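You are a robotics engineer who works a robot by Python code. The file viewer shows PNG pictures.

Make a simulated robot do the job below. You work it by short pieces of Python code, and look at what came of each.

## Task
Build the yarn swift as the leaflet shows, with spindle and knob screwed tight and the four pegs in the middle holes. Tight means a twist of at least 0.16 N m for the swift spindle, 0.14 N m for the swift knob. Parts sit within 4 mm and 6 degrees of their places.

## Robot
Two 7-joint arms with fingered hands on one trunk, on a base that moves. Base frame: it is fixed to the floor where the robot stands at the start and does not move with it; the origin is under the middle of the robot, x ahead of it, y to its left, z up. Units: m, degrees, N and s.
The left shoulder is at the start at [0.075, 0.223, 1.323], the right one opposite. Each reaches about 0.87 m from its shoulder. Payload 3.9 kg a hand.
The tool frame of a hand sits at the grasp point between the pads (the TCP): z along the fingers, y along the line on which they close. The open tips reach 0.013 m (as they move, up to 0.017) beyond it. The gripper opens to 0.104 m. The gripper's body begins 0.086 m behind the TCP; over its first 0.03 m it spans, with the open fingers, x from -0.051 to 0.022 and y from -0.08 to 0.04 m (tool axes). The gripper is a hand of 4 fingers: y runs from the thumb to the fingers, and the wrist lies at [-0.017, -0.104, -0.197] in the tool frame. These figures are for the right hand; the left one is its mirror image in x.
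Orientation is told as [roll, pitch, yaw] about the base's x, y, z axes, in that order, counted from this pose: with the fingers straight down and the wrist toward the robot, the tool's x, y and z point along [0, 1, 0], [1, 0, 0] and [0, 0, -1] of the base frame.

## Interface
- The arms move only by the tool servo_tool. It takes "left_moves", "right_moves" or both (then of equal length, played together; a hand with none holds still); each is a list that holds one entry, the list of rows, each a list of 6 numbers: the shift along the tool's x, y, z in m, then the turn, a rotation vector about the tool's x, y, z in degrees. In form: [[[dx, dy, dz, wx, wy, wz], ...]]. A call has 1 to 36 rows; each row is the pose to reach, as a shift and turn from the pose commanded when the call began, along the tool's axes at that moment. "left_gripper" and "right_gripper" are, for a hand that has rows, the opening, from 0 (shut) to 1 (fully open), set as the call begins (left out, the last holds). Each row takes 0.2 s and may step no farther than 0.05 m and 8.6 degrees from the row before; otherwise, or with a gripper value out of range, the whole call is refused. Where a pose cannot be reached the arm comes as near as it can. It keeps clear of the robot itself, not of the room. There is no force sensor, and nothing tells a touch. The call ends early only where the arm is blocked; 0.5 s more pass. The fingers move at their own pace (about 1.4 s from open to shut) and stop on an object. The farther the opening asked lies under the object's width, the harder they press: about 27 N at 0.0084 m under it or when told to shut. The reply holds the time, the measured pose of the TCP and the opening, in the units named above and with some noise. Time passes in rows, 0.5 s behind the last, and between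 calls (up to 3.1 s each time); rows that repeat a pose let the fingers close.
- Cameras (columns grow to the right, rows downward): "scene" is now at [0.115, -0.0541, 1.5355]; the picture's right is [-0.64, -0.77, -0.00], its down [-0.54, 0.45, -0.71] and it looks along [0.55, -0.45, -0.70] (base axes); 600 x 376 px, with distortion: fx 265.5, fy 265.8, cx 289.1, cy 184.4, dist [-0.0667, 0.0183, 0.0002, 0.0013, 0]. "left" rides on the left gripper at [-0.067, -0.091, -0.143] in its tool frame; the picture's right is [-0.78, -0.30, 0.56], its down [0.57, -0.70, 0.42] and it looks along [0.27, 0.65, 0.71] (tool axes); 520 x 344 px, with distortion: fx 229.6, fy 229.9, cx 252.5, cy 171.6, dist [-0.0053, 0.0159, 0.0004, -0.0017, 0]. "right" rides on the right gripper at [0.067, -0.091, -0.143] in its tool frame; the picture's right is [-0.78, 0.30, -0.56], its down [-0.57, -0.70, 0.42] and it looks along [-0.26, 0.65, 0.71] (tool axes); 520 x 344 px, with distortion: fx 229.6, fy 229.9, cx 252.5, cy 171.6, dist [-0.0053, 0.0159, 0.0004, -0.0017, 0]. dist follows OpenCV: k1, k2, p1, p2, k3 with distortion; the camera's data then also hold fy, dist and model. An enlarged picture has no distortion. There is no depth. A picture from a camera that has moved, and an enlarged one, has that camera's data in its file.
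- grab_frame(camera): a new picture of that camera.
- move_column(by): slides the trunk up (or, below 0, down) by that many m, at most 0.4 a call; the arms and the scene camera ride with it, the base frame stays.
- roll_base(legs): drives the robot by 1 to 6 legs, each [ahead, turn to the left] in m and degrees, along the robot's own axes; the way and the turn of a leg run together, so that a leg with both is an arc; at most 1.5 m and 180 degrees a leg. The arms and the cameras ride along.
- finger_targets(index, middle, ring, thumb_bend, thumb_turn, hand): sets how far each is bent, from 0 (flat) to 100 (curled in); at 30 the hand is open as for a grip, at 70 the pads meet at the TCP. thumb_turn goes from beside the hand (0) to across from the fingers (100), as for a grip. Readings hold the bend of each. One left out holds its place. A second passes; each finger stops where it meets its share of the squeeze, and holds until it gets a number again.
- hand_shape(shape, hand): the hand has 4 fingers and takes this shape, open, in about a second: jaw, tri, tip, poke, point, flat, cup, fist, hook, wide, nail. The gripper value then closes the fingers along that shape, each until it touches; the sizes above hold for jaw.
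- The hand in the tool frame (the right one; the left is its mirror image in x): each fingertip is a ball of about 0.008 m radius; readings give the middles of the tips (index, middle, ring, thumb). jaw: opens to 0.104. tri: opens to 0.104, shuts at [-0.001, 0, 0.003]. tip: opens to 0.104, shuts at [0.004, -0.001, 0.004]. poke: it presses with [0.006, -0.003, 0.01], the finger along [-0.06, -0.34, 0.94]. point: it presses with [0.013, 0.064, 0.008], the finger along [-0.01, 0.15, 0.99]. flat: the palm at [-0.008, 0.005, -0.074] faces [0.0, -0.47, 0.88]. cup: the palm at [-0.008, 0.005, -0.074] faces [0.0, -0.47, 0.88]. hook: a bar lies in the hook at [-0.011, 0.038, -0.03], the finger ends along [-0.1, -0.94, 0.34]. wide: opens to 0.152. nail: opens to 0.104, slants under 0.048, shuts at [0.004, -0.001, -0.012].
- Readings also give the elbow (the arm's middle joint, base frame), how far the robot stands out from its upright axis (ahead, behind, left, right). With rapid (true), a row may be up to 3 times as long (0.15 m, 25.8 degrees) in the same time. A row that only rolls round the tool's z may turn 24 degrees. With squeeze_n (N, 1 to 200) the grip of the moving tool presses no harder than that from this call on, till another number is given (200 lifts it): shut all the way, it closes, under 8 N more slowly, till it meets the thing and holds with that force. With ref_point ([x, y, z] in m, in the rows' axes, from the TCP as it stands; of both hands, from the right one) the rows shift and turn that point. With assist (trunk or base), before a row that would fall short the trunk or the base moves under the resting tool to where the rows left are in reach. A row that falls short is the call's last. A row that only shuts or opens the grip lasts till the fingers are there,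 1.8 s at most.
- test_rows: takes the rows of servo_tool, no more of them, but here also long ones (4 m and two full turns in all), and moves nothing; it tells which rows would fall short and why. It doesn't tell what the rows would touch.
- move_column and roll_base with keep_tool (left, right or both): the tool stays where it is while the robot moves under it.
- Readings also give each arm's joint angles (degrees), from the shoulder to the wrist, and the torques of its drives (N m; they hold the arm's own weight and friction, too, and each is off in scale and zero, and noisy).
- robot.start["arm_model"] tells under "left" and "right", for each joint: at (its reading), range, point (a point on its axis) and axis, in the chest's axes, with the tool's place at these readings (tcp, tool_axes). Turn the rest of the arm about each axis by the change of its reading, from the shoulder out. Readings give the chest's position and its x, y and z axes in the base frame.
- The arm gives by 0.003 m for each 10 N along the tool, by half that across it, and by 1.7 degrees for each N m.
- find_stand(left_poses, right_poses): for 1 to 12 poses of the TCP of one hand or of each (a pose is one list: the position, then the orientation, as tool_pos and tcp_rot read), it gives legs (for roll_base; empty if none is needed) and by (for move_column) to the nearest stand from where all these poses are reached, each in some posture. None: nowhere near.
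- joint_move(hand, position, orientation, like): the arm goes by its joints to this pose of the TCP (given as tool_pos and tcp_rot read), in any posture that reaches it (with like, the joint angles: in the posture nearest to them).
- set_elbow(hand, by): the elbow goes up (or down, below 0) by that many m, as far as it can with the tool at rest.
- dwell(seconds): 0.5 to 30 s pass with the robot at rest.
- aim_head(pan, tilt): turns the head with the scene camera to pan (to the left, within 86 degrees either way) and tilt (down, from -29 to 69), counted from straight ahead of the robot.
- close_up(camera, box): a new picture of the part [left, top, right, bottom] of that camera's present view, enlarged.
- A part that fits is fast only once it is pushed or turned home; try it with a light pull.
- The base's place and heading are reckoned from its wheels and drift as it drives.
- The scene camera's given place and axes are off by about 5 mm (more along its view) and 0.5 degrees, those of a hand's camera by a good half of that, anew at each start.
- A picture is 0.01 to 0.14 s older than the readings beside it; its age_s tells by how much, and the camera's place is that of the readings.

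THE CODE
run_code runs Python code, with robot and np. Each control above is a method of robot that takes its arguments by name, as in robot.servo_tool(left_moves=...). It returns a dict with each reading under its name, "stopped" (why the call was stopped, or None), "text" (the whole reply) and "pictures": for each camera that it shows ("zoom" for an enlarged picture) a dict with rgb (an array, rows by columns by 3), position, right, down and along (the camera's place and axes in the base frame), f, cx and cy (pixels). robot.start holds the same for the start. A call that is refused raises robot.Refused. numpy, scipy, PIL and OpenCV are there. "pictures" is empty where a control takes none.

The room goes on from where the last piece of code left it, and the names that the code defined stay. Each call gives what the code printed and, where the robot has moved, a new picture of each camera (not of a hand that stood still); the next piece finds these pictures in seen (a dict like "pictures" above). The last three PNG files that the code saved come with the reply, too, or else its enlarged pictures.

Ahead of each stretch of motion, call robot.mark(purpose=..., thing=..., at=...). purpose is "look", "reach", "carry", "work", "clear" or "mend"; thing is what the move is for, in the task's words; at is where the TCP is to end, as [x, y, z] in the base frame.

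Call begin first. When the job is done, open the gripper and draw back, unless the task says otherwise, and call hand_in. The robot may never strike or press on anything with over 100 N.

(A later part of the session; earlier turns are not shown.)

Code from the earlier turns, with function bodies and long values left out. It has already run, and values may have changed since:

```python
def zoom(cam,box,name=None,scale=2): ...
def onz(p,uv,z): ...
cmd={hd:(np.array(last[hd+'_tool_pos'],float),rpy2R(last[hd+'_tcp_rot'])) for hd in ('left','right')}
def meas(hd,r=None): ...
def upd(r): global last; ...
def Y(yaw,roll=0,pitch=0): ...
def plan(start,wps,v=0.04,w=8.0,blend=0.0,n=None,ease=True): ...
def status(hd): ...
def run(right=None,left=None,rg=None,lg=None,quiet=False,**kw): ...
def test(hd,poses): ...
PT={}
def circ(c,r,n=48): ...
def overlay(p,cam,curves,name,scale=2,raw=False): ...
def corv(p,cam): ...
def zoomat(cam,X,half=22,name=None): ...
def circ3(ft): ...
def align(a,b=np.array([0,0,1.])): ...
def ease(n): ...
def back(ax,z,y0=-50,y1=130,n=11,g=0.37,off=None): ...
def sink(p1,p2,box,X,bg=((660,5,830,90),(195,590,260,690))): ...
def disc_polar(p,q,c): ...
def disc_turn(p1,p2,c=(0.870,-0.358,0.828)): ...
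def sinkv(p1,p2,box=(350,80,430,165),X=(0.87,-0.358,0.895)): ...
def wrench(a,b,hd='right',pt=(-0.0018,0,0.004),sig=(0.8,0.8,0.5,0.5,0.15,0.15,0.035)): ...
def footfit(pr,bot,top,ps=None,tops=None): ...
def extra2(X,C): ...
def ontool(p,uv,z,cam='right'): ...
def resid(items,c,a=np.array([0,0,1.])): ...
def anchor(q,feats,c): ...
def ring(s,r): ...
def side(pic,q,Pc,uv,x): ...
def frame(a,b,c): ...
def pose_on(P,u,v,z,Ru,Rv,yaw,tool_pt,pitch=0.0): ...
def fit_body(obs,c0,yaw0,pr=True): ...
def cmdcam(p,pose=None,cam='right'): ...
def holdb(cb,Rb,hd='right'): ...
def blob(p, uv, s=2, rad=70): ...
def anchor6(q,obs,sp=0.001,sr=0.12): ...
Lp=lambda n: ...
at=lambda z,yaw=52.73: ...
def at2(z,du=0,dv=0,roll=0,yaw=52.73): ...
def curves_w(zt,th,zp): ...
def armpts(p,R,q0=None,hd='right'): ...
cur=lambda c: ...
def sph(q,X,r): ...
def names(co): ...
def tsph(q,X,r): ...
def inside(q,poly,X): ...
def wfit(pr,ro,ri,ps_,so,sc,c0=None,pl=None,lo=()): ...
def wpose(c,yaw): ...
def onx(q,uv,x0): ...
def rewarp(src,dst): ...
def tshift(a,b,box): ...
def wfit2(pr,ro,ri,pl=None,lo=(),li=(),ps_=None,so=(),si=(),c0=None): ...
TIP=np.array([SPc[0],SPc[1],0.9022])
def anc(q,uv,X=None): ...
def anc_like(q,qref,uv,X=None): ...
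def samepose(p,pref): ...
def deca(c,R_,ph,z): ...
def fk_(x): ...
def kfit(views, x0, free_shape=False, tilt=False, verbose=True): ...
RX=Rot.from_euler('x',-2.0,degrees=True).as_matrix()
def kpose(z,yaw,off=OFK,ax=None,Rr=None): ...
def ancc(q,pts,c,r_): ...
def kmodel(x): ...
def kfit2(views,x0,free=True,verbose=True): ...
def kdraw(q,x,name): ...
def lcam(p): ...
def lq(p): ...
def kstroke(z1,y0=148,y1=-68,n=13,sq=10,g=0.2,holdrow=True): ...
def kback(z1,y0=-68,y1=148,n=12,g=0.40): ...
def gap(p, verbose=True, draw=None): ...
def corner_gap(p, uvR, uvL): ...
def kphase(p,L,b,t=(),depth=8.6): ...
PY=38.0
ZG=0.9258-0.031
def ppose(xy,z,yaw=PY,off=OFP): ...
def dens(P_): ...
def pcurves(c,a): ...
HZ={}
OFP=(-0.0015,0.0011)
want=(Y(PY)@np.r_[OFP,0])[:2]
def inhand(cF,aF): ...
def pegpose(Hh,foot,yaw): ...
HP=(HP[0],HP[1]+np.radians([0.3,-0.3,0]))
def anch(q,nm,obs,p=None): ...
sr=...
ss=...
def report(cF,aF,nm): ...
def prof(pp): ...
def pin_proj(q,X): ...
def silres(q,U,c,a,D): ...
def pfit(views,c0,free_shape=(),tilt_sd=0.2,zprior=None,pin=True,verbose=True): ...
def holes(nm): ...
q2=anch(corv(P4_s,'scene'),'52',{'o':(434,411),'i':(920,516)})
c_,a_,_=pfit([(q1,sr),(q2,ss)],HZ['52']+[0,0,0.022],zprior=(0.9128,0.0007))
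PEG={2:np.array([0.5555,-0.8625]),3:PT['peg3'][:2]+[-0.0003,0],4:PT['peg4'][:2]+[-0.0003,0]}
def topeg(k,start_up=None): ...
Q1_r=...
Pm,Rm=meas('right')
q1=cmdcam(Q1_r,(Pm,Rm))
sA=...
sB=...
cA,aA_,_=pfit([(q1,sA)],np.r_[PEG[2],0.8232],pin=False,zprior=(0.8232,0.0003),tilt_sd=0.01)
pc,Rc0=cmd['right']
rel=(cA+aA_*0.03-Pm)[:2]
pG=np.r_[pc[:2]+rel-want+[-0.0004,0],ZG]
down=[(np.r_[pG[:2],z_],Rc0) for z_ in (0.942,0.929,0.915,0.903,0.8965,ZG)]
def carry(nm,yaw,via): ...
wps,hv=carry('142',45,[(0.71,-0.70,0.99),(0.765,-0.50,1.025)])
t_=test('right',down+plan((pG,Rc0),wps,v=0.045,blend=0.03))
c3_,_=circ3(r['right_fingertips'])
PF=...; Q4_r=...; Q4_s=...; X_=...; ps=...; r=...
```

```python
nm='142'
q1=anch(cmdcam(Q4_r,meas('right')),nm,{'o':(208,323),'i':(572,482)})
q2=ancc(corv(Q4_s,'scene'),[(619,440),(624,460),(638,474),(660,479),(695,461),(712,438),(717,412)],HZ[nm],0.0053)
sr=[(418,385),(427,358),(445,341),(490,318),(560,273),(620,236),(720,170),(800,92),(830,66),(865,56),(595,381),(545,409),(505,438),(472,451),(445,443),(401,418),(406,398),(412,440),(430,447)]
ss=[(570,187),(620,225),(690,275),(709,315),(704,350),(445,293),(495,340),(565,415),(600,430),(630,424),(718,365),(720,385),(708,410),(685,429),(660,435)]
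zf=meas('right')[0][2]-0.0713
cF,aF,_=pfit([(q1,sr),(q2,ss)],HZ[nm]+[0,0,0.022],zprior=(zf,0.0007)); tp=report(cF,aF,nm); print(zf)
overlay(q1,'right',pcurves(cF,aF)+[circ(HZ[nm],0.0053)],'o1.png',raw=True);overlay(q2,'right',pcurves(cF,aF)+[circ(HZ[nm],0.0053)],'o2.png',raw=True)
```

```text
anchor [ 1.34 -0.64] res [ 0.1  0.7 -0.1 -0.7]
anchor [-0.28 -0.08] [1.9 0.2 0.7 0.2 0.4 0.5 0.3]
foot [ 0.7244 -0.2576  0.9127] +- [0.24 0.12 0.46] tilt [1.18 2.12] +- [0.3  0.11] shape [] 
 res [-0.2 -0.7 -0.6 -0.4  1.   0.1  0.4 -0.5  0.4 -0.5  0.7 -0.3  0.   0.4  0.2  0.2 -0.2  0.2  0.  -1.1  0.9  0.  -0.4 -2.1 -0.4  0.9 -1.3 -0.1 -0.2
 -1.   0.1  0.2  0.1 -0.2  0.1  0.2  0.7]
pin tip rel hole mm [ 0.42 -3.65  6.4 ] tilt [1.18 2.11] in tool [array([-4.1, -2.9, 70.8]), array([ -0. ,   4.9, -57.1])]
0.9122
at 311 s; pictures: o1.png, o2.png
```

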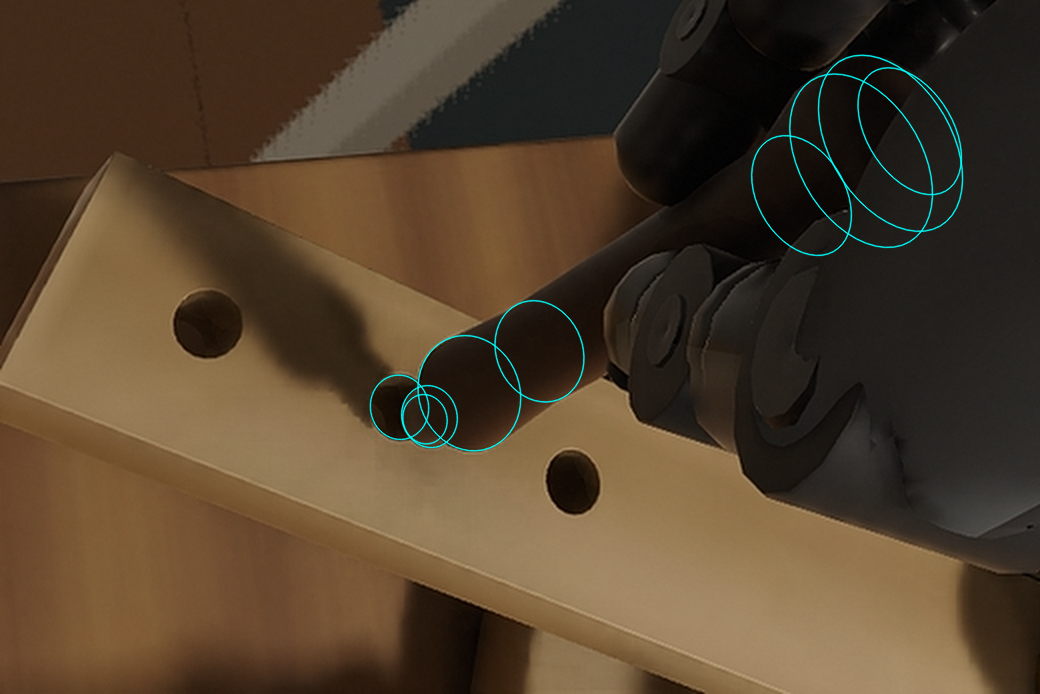

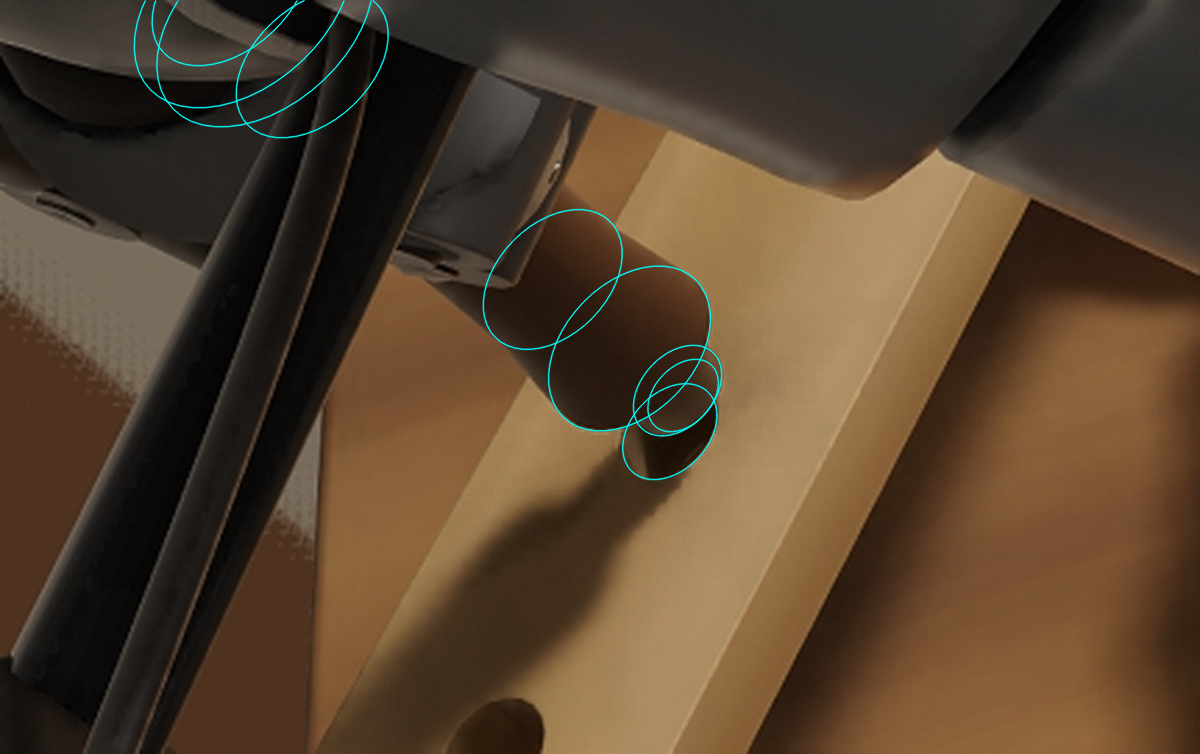

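```python
def correct(tp,aF,nm,k=1.0):
    pc,Rc0=cmd['right']; Pm,Rm=meas('right'); a=np.array([aF[0]*k,aF[1]*k,aF[2]]);a/=np.linalg.norm(a); Q_=align(a)
    lever=np.array([0,0,-0.0873])-0.0873*np.r_[aF[:2],0]     # TCP -> pin tip, near enough for a small turn
    p=pc+lever-Q_@lever-np.r_[(tp-HZ[nm])[:2],0]; p[2]=pc[2]; return p,Q_@Rc0
p1,R1=correct(tp,aF-np.radians([0.4,0,0]),nm); h0=(tp-HZ[nm])[2]; print(p1-cmd['right'][0])
r=run(right=[(p1-[0,0,dz],R1) for dz in (0.001,0.003,0.005,0.009,h0+0.008)])
print(r['right_fingertips'],r['right_grip_width']);wrench(r,PF)
Q5_r=zoomat('right',X_+[0,0,0.0],40,'Q5_r.png');Q5_s=zoomat('scene',X_,18,'Q5_s.png')
```

```text
[-0.0016  0.0004  0.    ]
right t 312.1 pos [ 0.7185 -0.255   0.9701] rot [0.4, -4.6, 44.9] err mm [ 0.8 -1.5  1.5] deg [ 0.14 -0.12 -0.05] w 0.0088 q [77.0, 44.5, -108.1, 121.4, 14.0, -54.1, 98.4] elbow [0.7144, -0.6599, 1.3013]
[[0.0074, 0.0093, 0.0031], [-0.0113, 0.0108, 0.0044], [-0.0292, -0.0051, -0.0644], [0.0007, -0.0126, 0.0018]] 0.0088
dtau [-0.43  0.15 -0.41 -0.26  0.    0.05 -0.1 ] 
F tool [-0.1  0.6  1.4] +- [0.8 1.6 1.8] T [-0.006  0.004 -0.119] +- [0.097 0.098 0.073] res [-0.18  0.22 -0.06  0.01 -0.03  0.01  0.  ]
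at 312 s; pictures: scene, right, Q5_r.png, Q5_s.png
```

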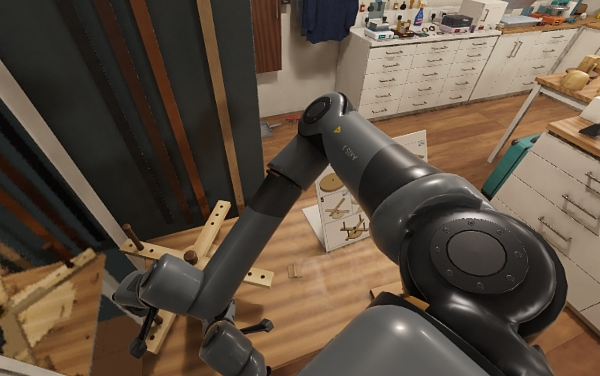

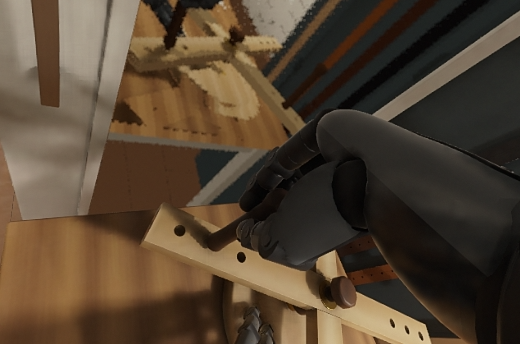

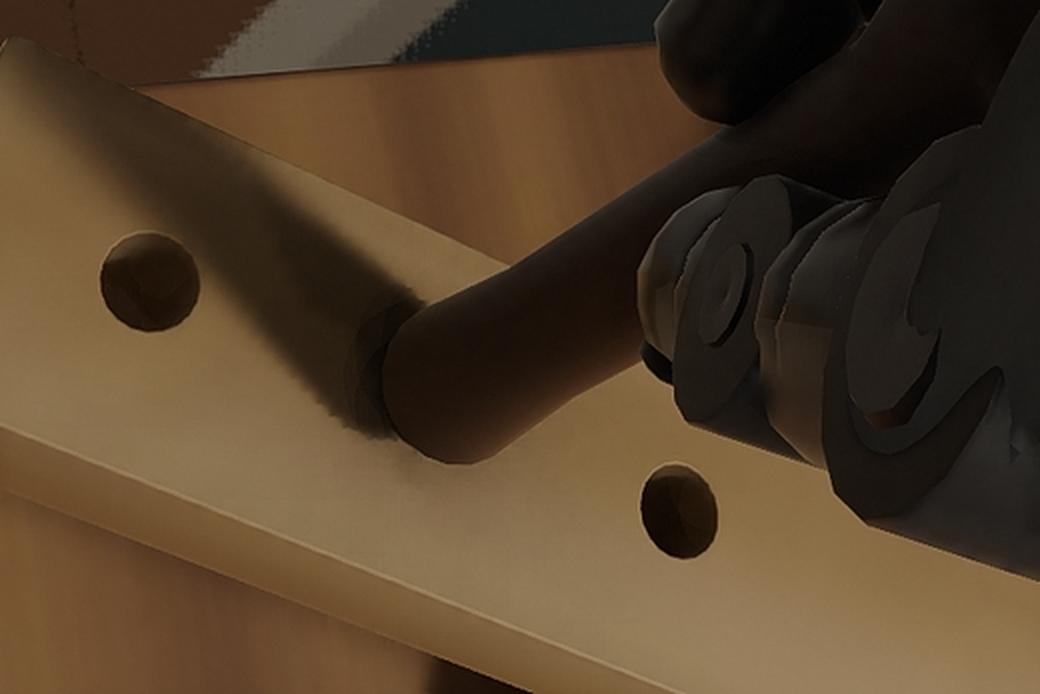

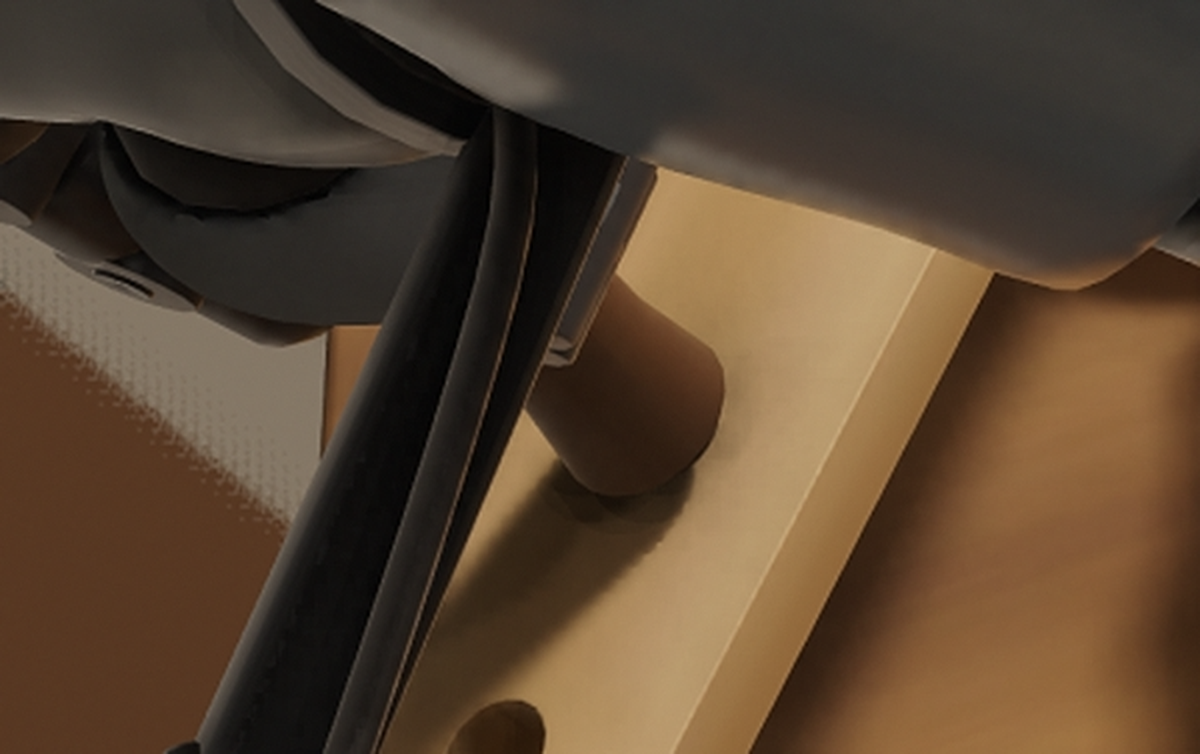

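```python
def seat(p1,R1,h0,extra=0.0022):
    pS=p1-[0,0,h0+0.016+extra]
    r=run(right=[(p1-[0,0,h0+0.0125],R1),(pS+[0,0,0.0015],R1),(pS,R1)]); wrench(r,PF)
    return pS
def letgo(pS,R1):
    robot.mark(purpose='clear',thing='peg',at=[float(x) for x in pS+[0,0,0.062]])
    return run(right=[(pS,R1)]+[(pS+[0,0,dz],R1) for dz in (0.008,0.025,0.045,0.062)],rg=0.36,squeeze_n=200)
pS=seat(p1,R1,h0)
Q6_r=zoomat('right',X_,40,'Q6_r.png')
r=letgo(pS,R1)
Q7_r=zoomat('right',X_+[0,0,0.03],56,'Q7_r.png')
```

```text
right t 313.2 pos [ 0.7188 -0.2532  0.9589] rot [0.5, -4.6, 44.9] err mm [1.1 0.3 0.5] deg [ 0.21 -0.05 -0.05] w 0.0088 q [75.6, 43.7, -108.3, 120.0, 12.7, -53.7, 98.6] elbow [0.7141, -0.6597, 1.2943]
dtau [ 0.04  0.06 -0.2   0.19  0.23 -0.16 -0.04] 
F tool [-0.9 -1.7 -0.9] +- [0.8 1.6 1.8] T [ 0.018 -0.005  0.015] +- [0.097 0.097 0.073] res [ 0.26 -0.34  0.21 -0.03  0.08 -0.01 -0.  ]
right t 315.7 pos [ 0.7191 -0.2534  1.0199] rot [0.5, -4.6, 44.8] err mm [ 1.4  0.1 -0.5] deg [ 0.21 -0.05 -0.15] w 0.0374 q [82.2, 48.3, -105.2, 127.4, 21.4, -55.9, 95.7] elbow [0.7152, -0.6681, 1.3355]
at 316 s; pictures: scene, right, Q6_r.png, Q7_r.png
```

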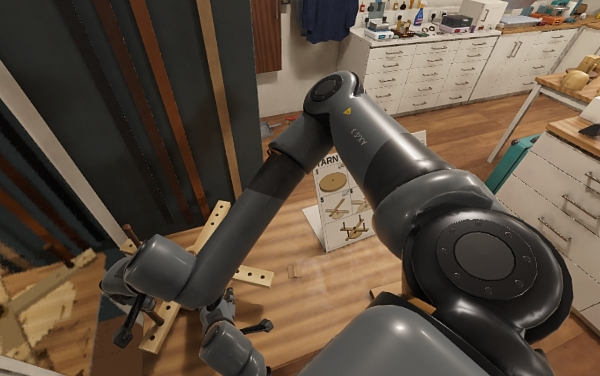

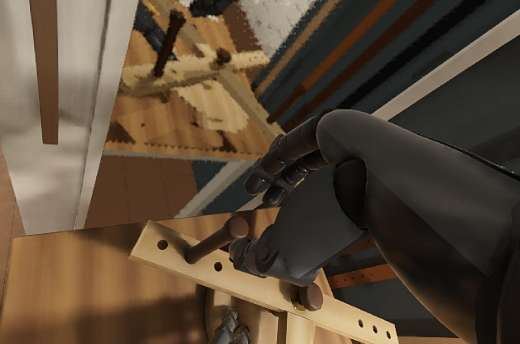

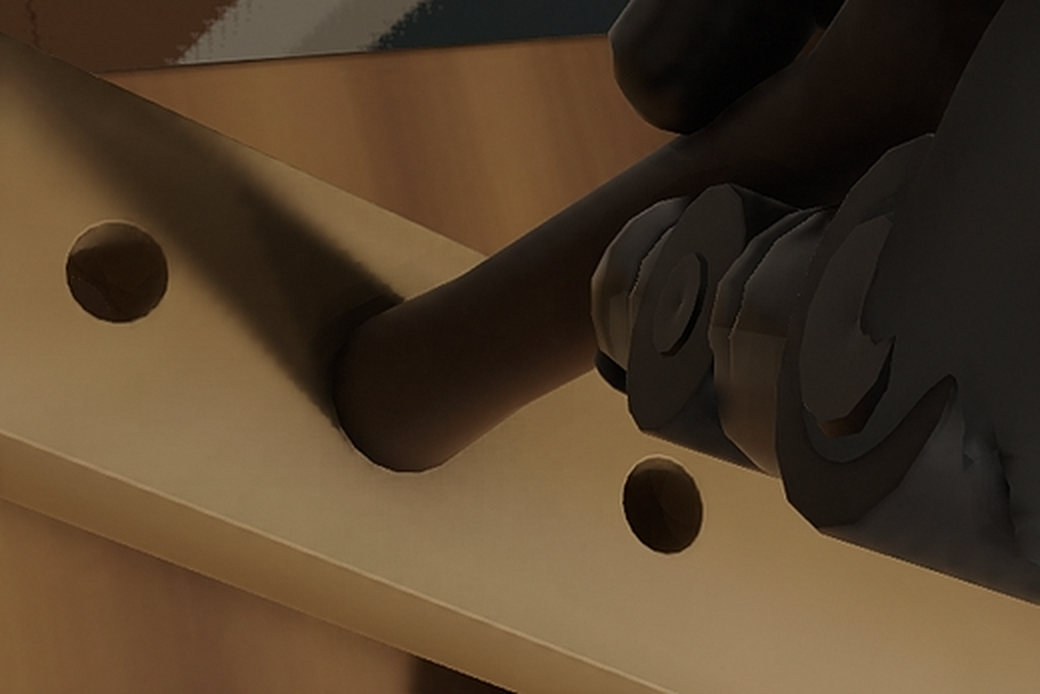

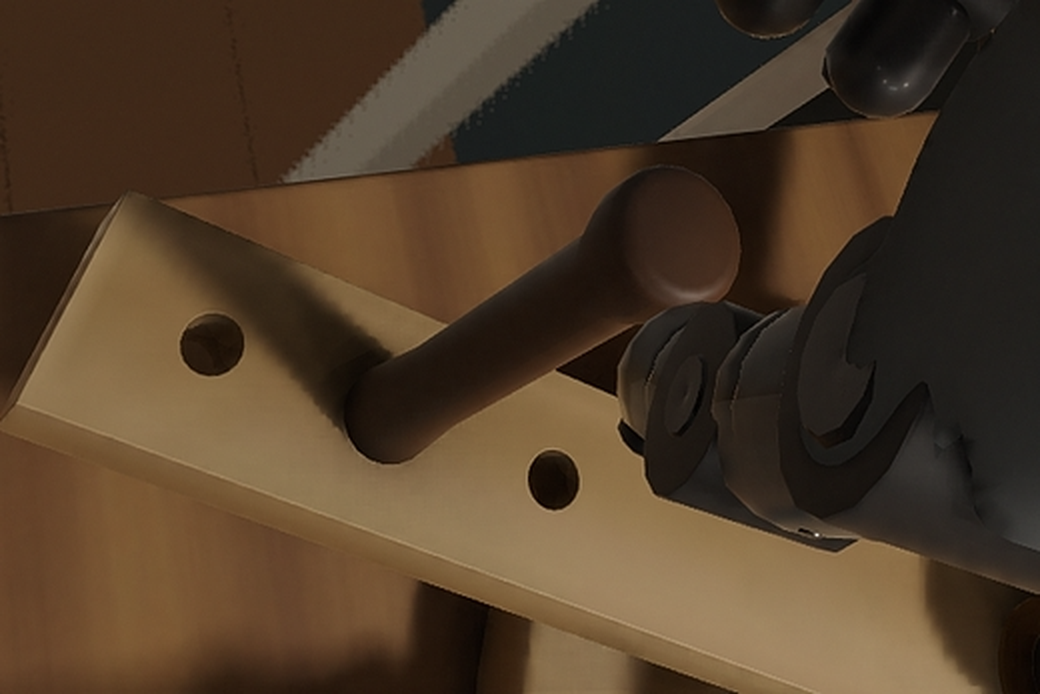

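```python
PY=118.0
hv=ppose(PEG[3],0.950,PY,OFP)
robot.mark(purpose='reach',thing='peg',at=[float(x) for x in ppose(PEG[3],ZG,PY,OFP)[0]])
r=upd(robot.set_elbow(hand='right',by=-0.19)); status('right')
wps=[(np.array([0.755,-0.42,1.02]),Y(70)@RX),(np.array([0.69,-0.68,0.975]),Y(98)@RX),(np.r_[hv[0][:2]+[0.03,0.05],0.957],Y(PY-2)@RX),hv]
ps=plan(cmd['right'],wps,v=0.047,blend=0.04);print(len(ps))
t_=test('right',ps+[ppose(PEG[3],ZG,PY,OFP)])
if 'every row' in t_['text']:
    r=run(right=ps)
    T1_r=zoomat('right',np.r_[(PEG[3]+PEG[4])/2,0.875],62,'T1_r.png')
```

```text
right t 317.4 pos [ 0.7187 -0.2553  1.0204] rot [0.4, -4.5, 44.8] err mm [ 1.  -1.8 -0. ] deg [ 0.07 -0.05 -0.15] w 0.0374 q [39.4, 37.7, -67.7, 125.7, 15.8, -74.0, 59.1] elbow [0.6409, -0.6954, 1.1485]
17
every row is in reach
right fingertips at the last pose, as now bent (base frame): [[0.524, -0.905, 0.891], [0.541, -0.896, 0.891], [0.574, -0.918, 0.948], [0.557, -0.948, 0.891]]
right t 321.5 pos [ 0.542  -0.9234  0.951 ] rot [-0.1, -2.0, 117.6] err mm [-1.7  0.1  1. ] deg [ 0.05 -0.09 -0.4 ] w 0.0374 q [17.1, 119.0, -82.5, 98.7, 158.1, -65.8, -158.7] elbow [0.4827, -0.8741, 1.4376]
at 321 s; pictures: scene, right, T1_r.png
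```

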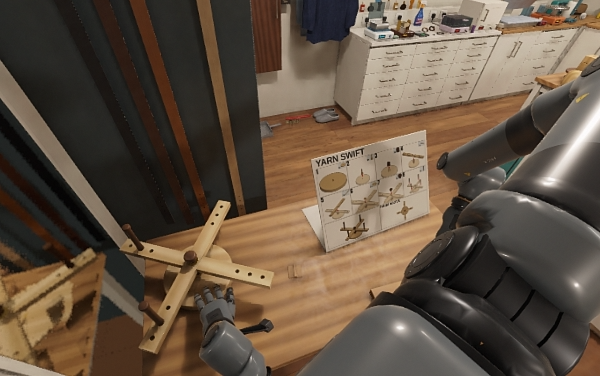

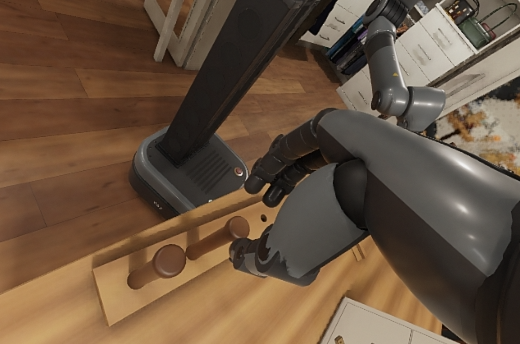

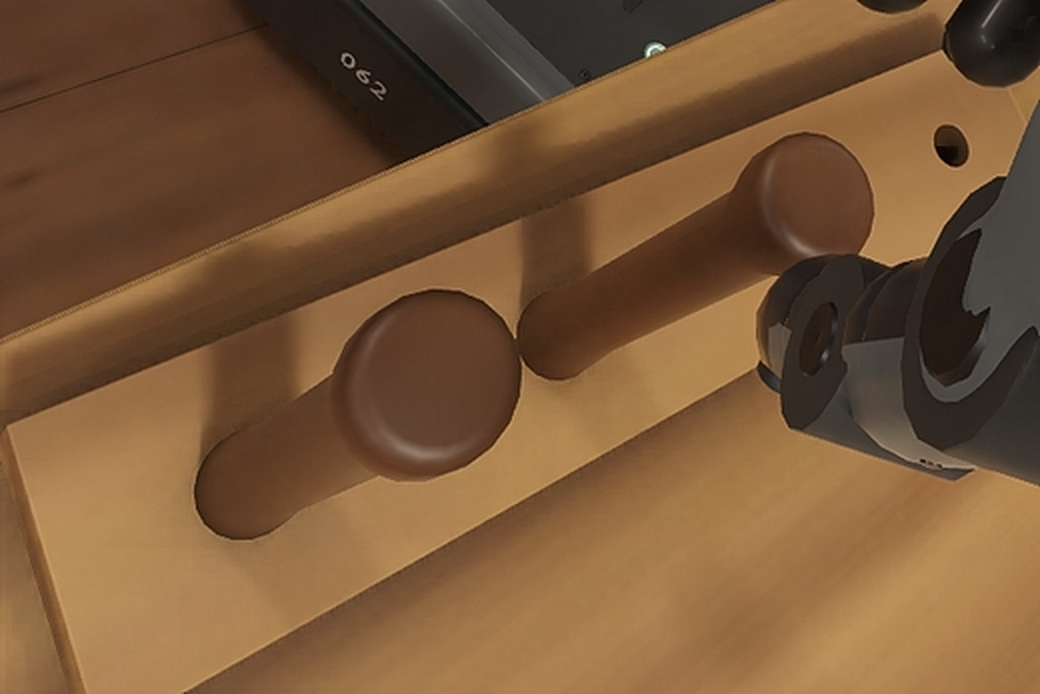

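```python
HS2=zoom('scene',[110,185,290,365],'HS2.png'); qh=corv(HS2,'scene')
for nm,uv in (('232',(816,355)),('322',(684,119))):
    X=onz(qh,blob(HS2,uv,rad=24),0.8903); d=X-TIP; print(nm,X,np.round((X-HZ[nm])*1000,1),round(np.hypot(*d[:2]),4),round(np.degrees(np.arctan2(d[1],d[0]))%360,2)); HZ[nm]=X
Pm,Rm=meas('right'); q1=cmdcam(T1_r,(Pm,Rm))
sA=[(518,335),(528,304),(550,292),(580,279),(650,239),(715,201),(742,170),(770,142),(805,132),(848,148),(874,205),(862,245),(775,274),(740,289),(670,324),(605,358),(560,380),(532,368)]
sB=[(195,495),(205,455),(235,433),(270,414),(325,380),(345,345),(385,303),(440,289),(495,310),(521,365),(497,435),(420,481),(370,479),(330,497),(290,520),(245,540),(212,528)]
cA,aA_,_=pfit([(q1,sA)],np.r_[PEG[3],0.8232],pin=False,zprior=(0.8232,0.0003),tilt_sd=0.01)
cB,aB_,_=pfit([(q1,sB)],np.r_[PEG[4],0.8232],pin=False,zprior=(0.8232,0.0003),tilt_sd=0.01)
pc,Rc0=cmd['right']; want=(Y(PY)@np.r_[OFP,0])[:2]
rel=(cA+aA_*0.03-Pm)[:2]; print(rel,want)
pG=np.r_[pc[:2]+rel-want,ZG]
down=[(np.r_[pG[:2],z_],Rc0) for z_ in (0.942,0.929,0.915,0.903,0.8965,ZG)]
hv=pegpose(HP,HZ['322']+[0,0,0.022],70)
wps=[(pG+[0,0,0.04],Rc0),(pG+[0.02,0.035,0.06],Rc0),(np.array([0.68,-0.69,0.99]),Y(95)@RX),(np.array([0.80,-0.575,1.005]),Y(78)@RX),(np.r_[hv[0][:2]+[-0.02,-0.012],1.005],hv[1]),hv]
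lift=[(pG+[0,0,dz],Rc0) for dz in (0.004,0.013,0.026)]
psc=lift+plan(lift[-1],wps,v=0.045,blend=0.02)
t_=test('right',down+psc+[(hv[0]-[0,0,0.025],hv[1])])
```

```text
232 [ 0.7514 -0.4863  0.8903] [-0.9  1.   0. ] 0.165 231.98
322 [ 0.9844 -0.459   0.8903] [0.1 0.1 0. ] 0.1668 321.98
foot [ 0.5445 -0.9211  0.8232] +- [0.2  0.32 0.3 ] tilt [-0.19  0.08] +- [0.17 0.24] shape [] 
 res [ 0.2  0.7 -0.6 -0.3 -0.4 -0.9  0.5  0.5 -0.9  0.6  0.6 -0.5  0.1 -0.4  0.2 -0.  -0.3 -0.3 -0.3  0.1  0. ]
foot [ 0.5328 -0.9804  0.8232] +- [0.18 0.23 0.29] tilt [-0.02 -0.13] +- [0.14 0.17] shape [] 
 res [ 0.   1.1 -0.5  1.1 -0.8 -0.3  0.8 -0.5  0.3  0.3 -1.5  0.4  0.1  0.2  0.4  0.2 -0.6 -0.  -0.2  0. ]
[0.0024 0.0024] [0.0008 0.0017]
every row is in reach
right fingertips at the last pose, as now bent (base frame): [[0.982, -0.433, 0.956], [1.0, -0.44, 0.956], [1.005, -0.48, 1.013], [0.972, -0.486, 0.955]]
at 321 s; pictures: scene, HS2.png
```

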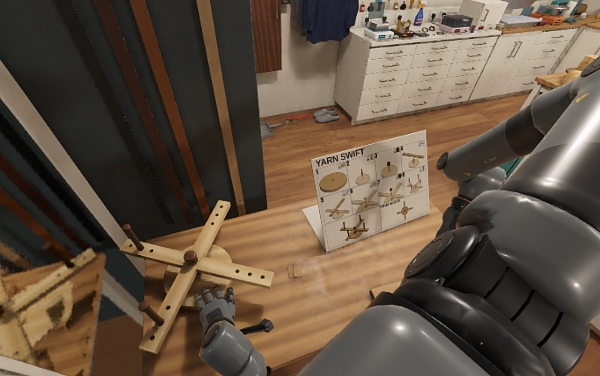

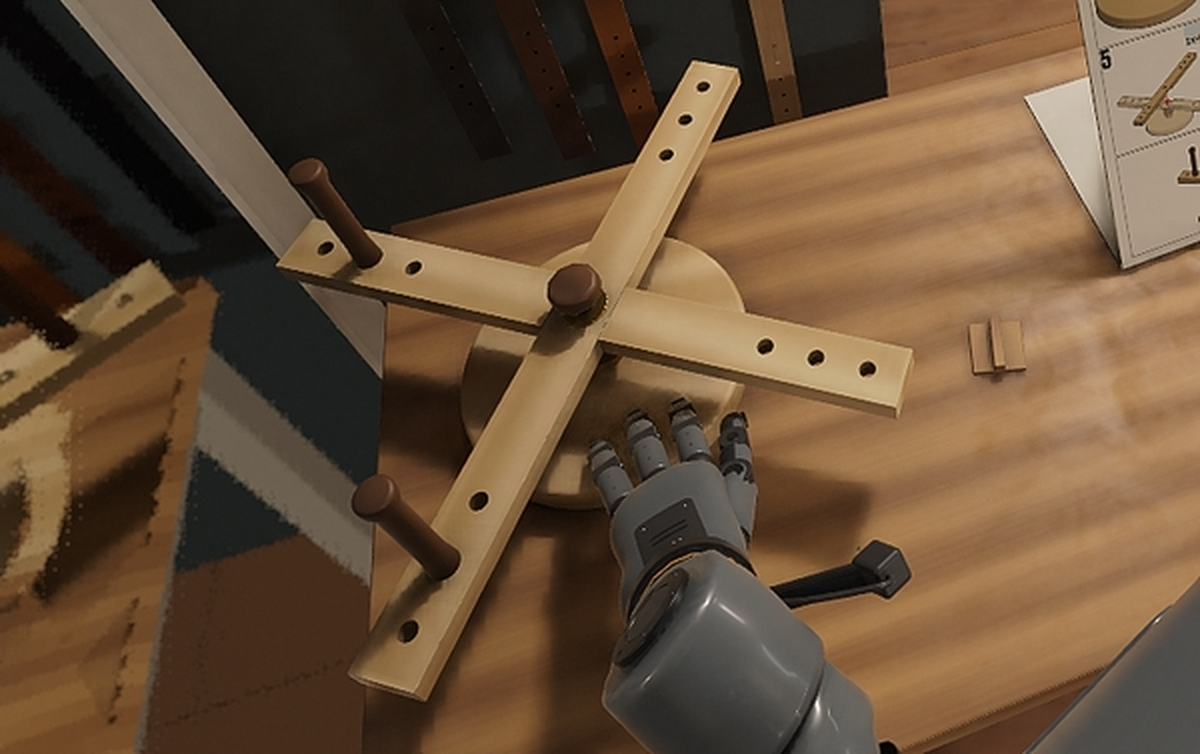

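```python
def pick_and_carry(down,psc,nm,k):
    global PF,X_
    r=run(right=down,rg=0.34)
    if r['stopped']: return False
    r=run(right=[cmd['right']],rg=0.055,squeeze_n=8)
    c3_,_=circ3(r['right_fingertips']); print(r['right_fingertips'],c3_)
    zoomat('right',np.r_[PEG[k],0.87],66,'grip.png')
    if not(0.0068<r['right_grip_width']<0.013 and not r['stopped'] and abs(c3_[0]+0.002)<0.003): return False
    robot.mark(purpose='carry',thing='peg',at=[float(HZ[nm][0]),float(HZ[nm][1]),0.961])
    r=run(right=psc); PF=dict(r); print(r['right_fingertips'],r['right_grip_width']); X_=HZ[nm]+[0,0,0.02]; return True
nm='322'
if pick_and_carry(down,psc,nm,3):
    T4_r=zoomat('right',X_+[0,0,0.02],56,'T4_r.png');T4_s=zoomat('scene',X_,16,'T4_s.png')
```

```text
right t 323.2 pos [ 0.5444 -0.922   0.8945] rot [-0.1, -1.9, 117.6] err mm [-1.   0.8 -0.3] deg [-0.04 -0.14 -0.4 ] w 0.0366 q [16.0, 109.4, -83.3, 92.1, 157.1, -62.3, -159.3] elbow [0.4966, -0.8865, 1.3928]
right t 324.7 pos [ 0.5446 -0.9219  0.8947] rot [-0.1, -1.9, 117.6] err mm [-0.8  0.9 -0.1] deg [-0.04 -0.14 -0.4 ] w 0.0089 q [16.0, 109.4, -83.3, 92.1, 157.1, -62.3, -159.3] elbow [0.4966, -0.8865, 1.3928]
[[0.0077, 0.0121, 0.004], [-0.0111, 0.0091, 0.0024], [-0.0307, -0.0074, -0.0596], [-0.0002, -0.012, 0.0021]] [-0.0002  0.0014]
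right t 329.3 pos [ 0.9807 -0.4609  0.9844] rot [-0.7, -2.3, 70.0] err mm [ 0.4 -1.   1.4] deg [-0.12 -0.1  -0.02] w 0.0078 q [53.8, 59.1, -60.8, 83.5, 97.2, -44.6, -31.8] elbow [0.6689, -0.7586, 1.2593]
[[0.0074, 0.0115, 0.0036], [-0.0105, 0.0098, 0.0039], [-0.0303, -0.0037, -0.0654], [-0.0002, -0.012, 0.0021]] 0.0078
at 329 s; pictures: scene, right, grip.png, T4_r.png, T4_s.png
```

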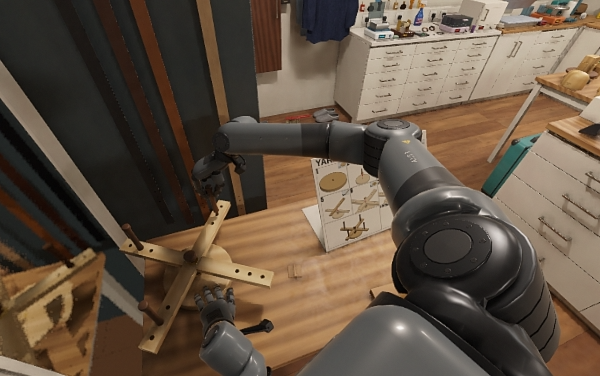

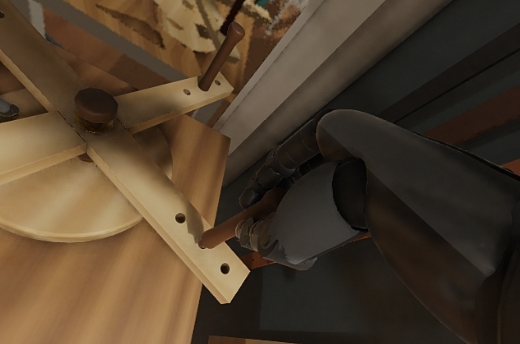

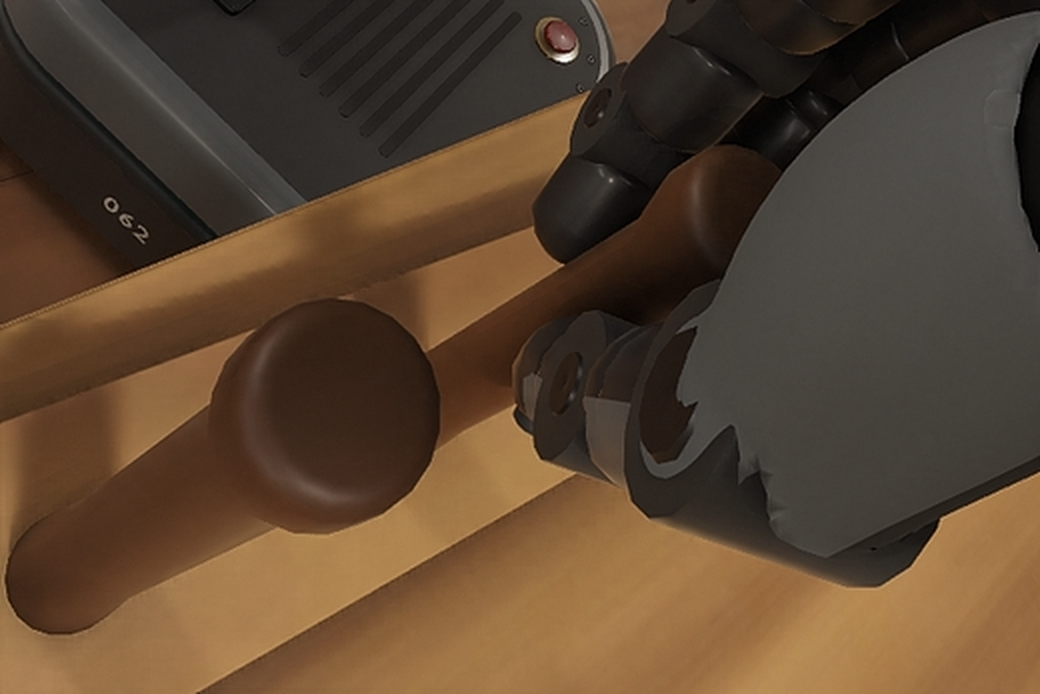

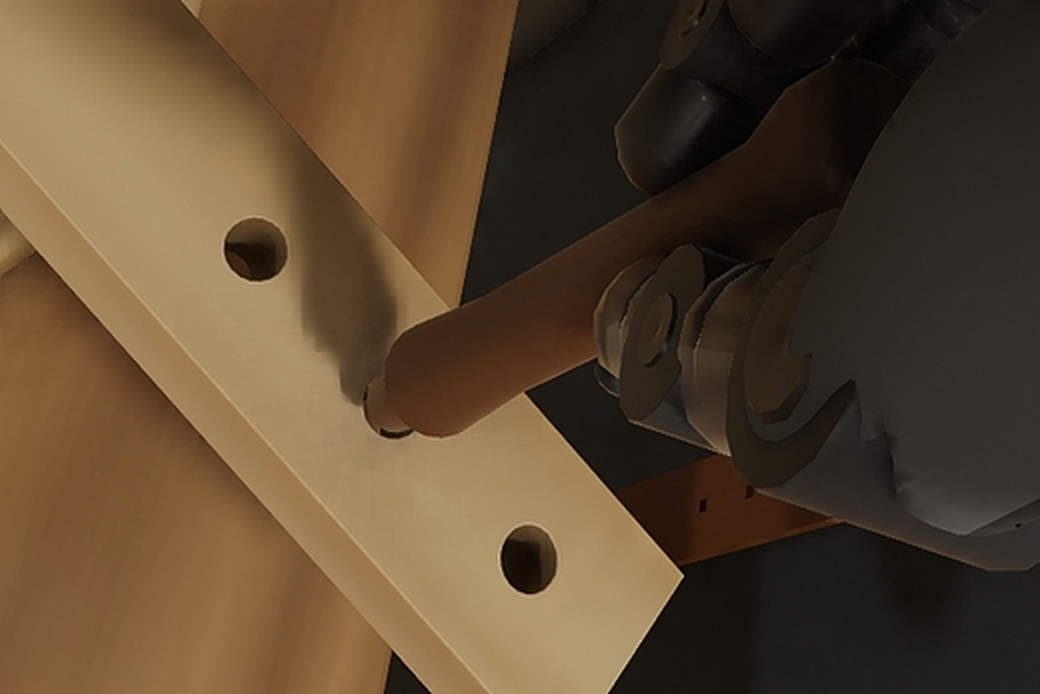

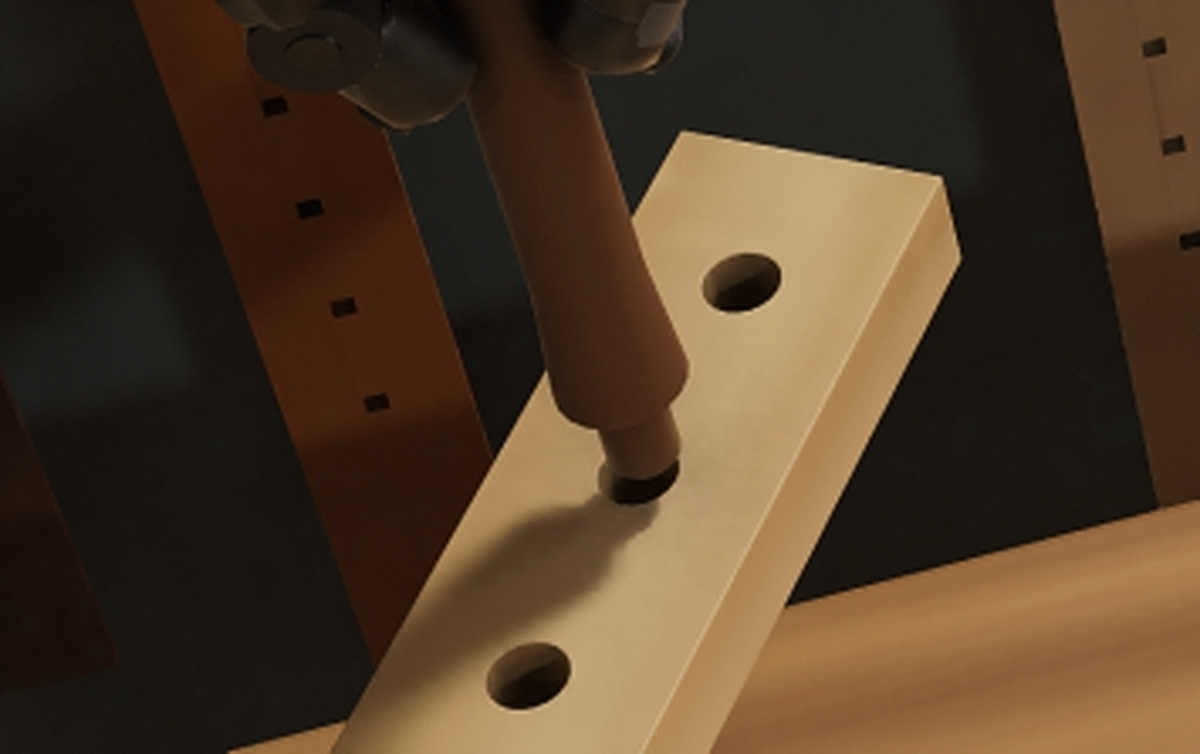

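```python
q1=anch(cmdcam(T4_r,meas('right')),nm,{'i':(255,249),'o':(528,559)})
q2=anch(corv(T4_s,'scene'),nm,{'o':(742,282),'i':(528,676)})
sr=[(385,375),(393,345),(412,327),(460,307),(520,274),(600,228),(690,177),(765,118),(795,82),(835,60),(585,363),(530,389),(480,419),(442,437),(415,430),(368,402),(373,383),(378,424),(395,432)]
ss=[(475,130),(505,222),(535,315),(550,392),(570,420),(595,429),(590,88),(615,170),(640,250),(670,320),(689,370),(677,400),(603,450),(615,472),(640,479),(665,469),(680,442),(675,420)]
zf=meas('right')[0][2]-0.0713
cF,aF,_=pfit([(q1,sr),(q2,ss)],HZ[nm]+[0,0,0.022],zprior=(zf,0.0007)); tp=report(cF,aF,nm); print(zf)
overlay(q1,'right',pcurves(cF,aF)+[circ(HZ[nm],0.0053)],'o1.png',raw=True);overlay(q2,'right',pcurves(cF,aF)+[circ(HZ[nm],0.0053)],'o2.png',raw=True)
```

```text
anchor [ 2.76 -0.  ] res [ 0.3  1.  -0.3 -1. ]
anchor [-0.55 -0.55] res [-0.7  0.4  0.6 -0.4]
foot [ 0.982  -0.4603  0.9125] +- [0.19 0.07 0.32] tilt [2.03 0.96] +- [0.27 0.17] shape [] 
 res [-1.6  0.1  0.  -0.5  0.4  0.1 -0.5 -1.1  0.8  1.9  0.4  0.3 -0.4 -0.1 -0.1 -0.1 -0.4 -0.   0.1 -0.6  0.  -0.8  0.6  0.1  0.5  0.5 -0.  -0.5 -0.7
  0.6  1.6  0.1  0.6  0.3 -0.2 -0.3  0.1  0.2  0.1 -0.9]
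pin tip rel hole mm [-2.93 -1.52  6.2 ] tilt [2.03 0.96] in tool [array([-0.1, -1.8, 71.9]), array([ -2.3,   3.9, -57.1])]
0.9131
at 329 s; pictures: o1.png, o2.png
```

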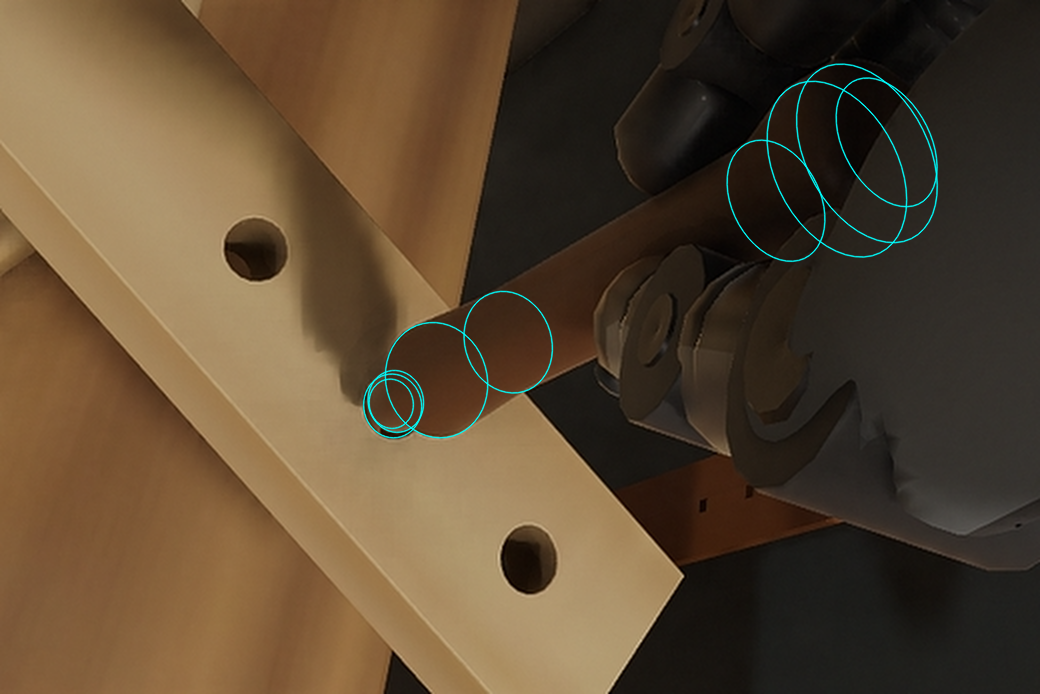

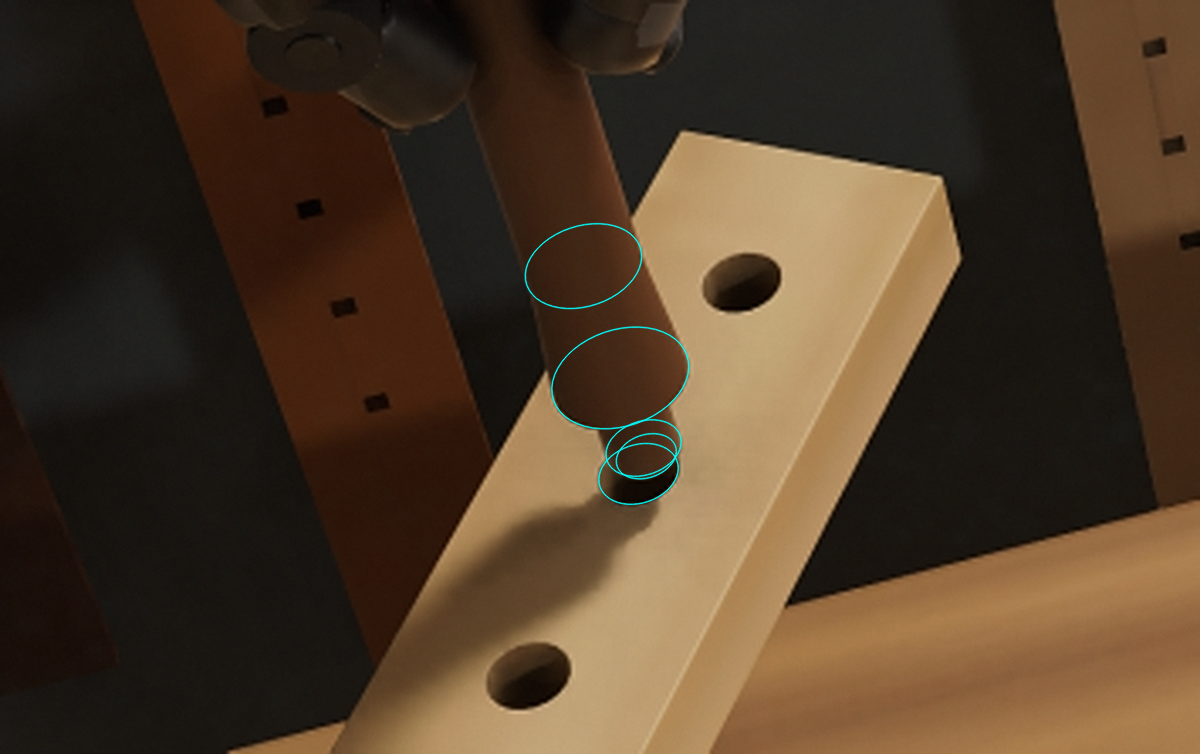

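```python
p1,R1=correct(tp,aF-np.radians([0.3,0,0]),nm); h0=(tp-HZ[nm])[2]; print(p1-cmd['right'][0])
r=run(right=[(p1-[0,0,dz],R1) for dz in (0.001,0.003,0.005,0.009,h0+0.008)])
print(r['right_fingertips'],r['right_grip_width']);wrench(r,PF)
T5_r=zoomat('right',X_,40,'T5_r.png');T5_s=zoomat('scene',X_,16,'T5_s.png')
```

```text
[0.0003 0.0001 0.    ]
right t 330.8 pos [ 0.9817 -0.4608  0.9697] rot [-1.8, -4.1, 70.1] err mm [ 1.1 -1.   0.9] deg [ 0.24 -0.02  0.02] w 0.0079 q [51.7, 58.5, -60.3, 83.1, 96.7, -41.5, -33.8] elbow [0.6647, -0.7589, 1.2491]
[[0.0074, 0.0115, 0.0036], [-0.0105, 0.0098, 0.0039], [-0.0303, -0.0037, -0.0654], [-0.0002, -0.012, 0.0021]] 0.0079
dtau [ 0.72  0.51 -0.07 -0.21 -0.04 -0.01 -0.02] 
F tool [-0.2 -0.5 -0.7] +- [0.8 1.  1.3] T [-0.     0.003 -0.019] +- [0.097 0.099 0.079] res [ 0.51  0.12 -0.26 -0.09  0.03  0.01 -0.  ]
at 331 s; pictures: scene, right, T5_r.png, T5_s.png
```

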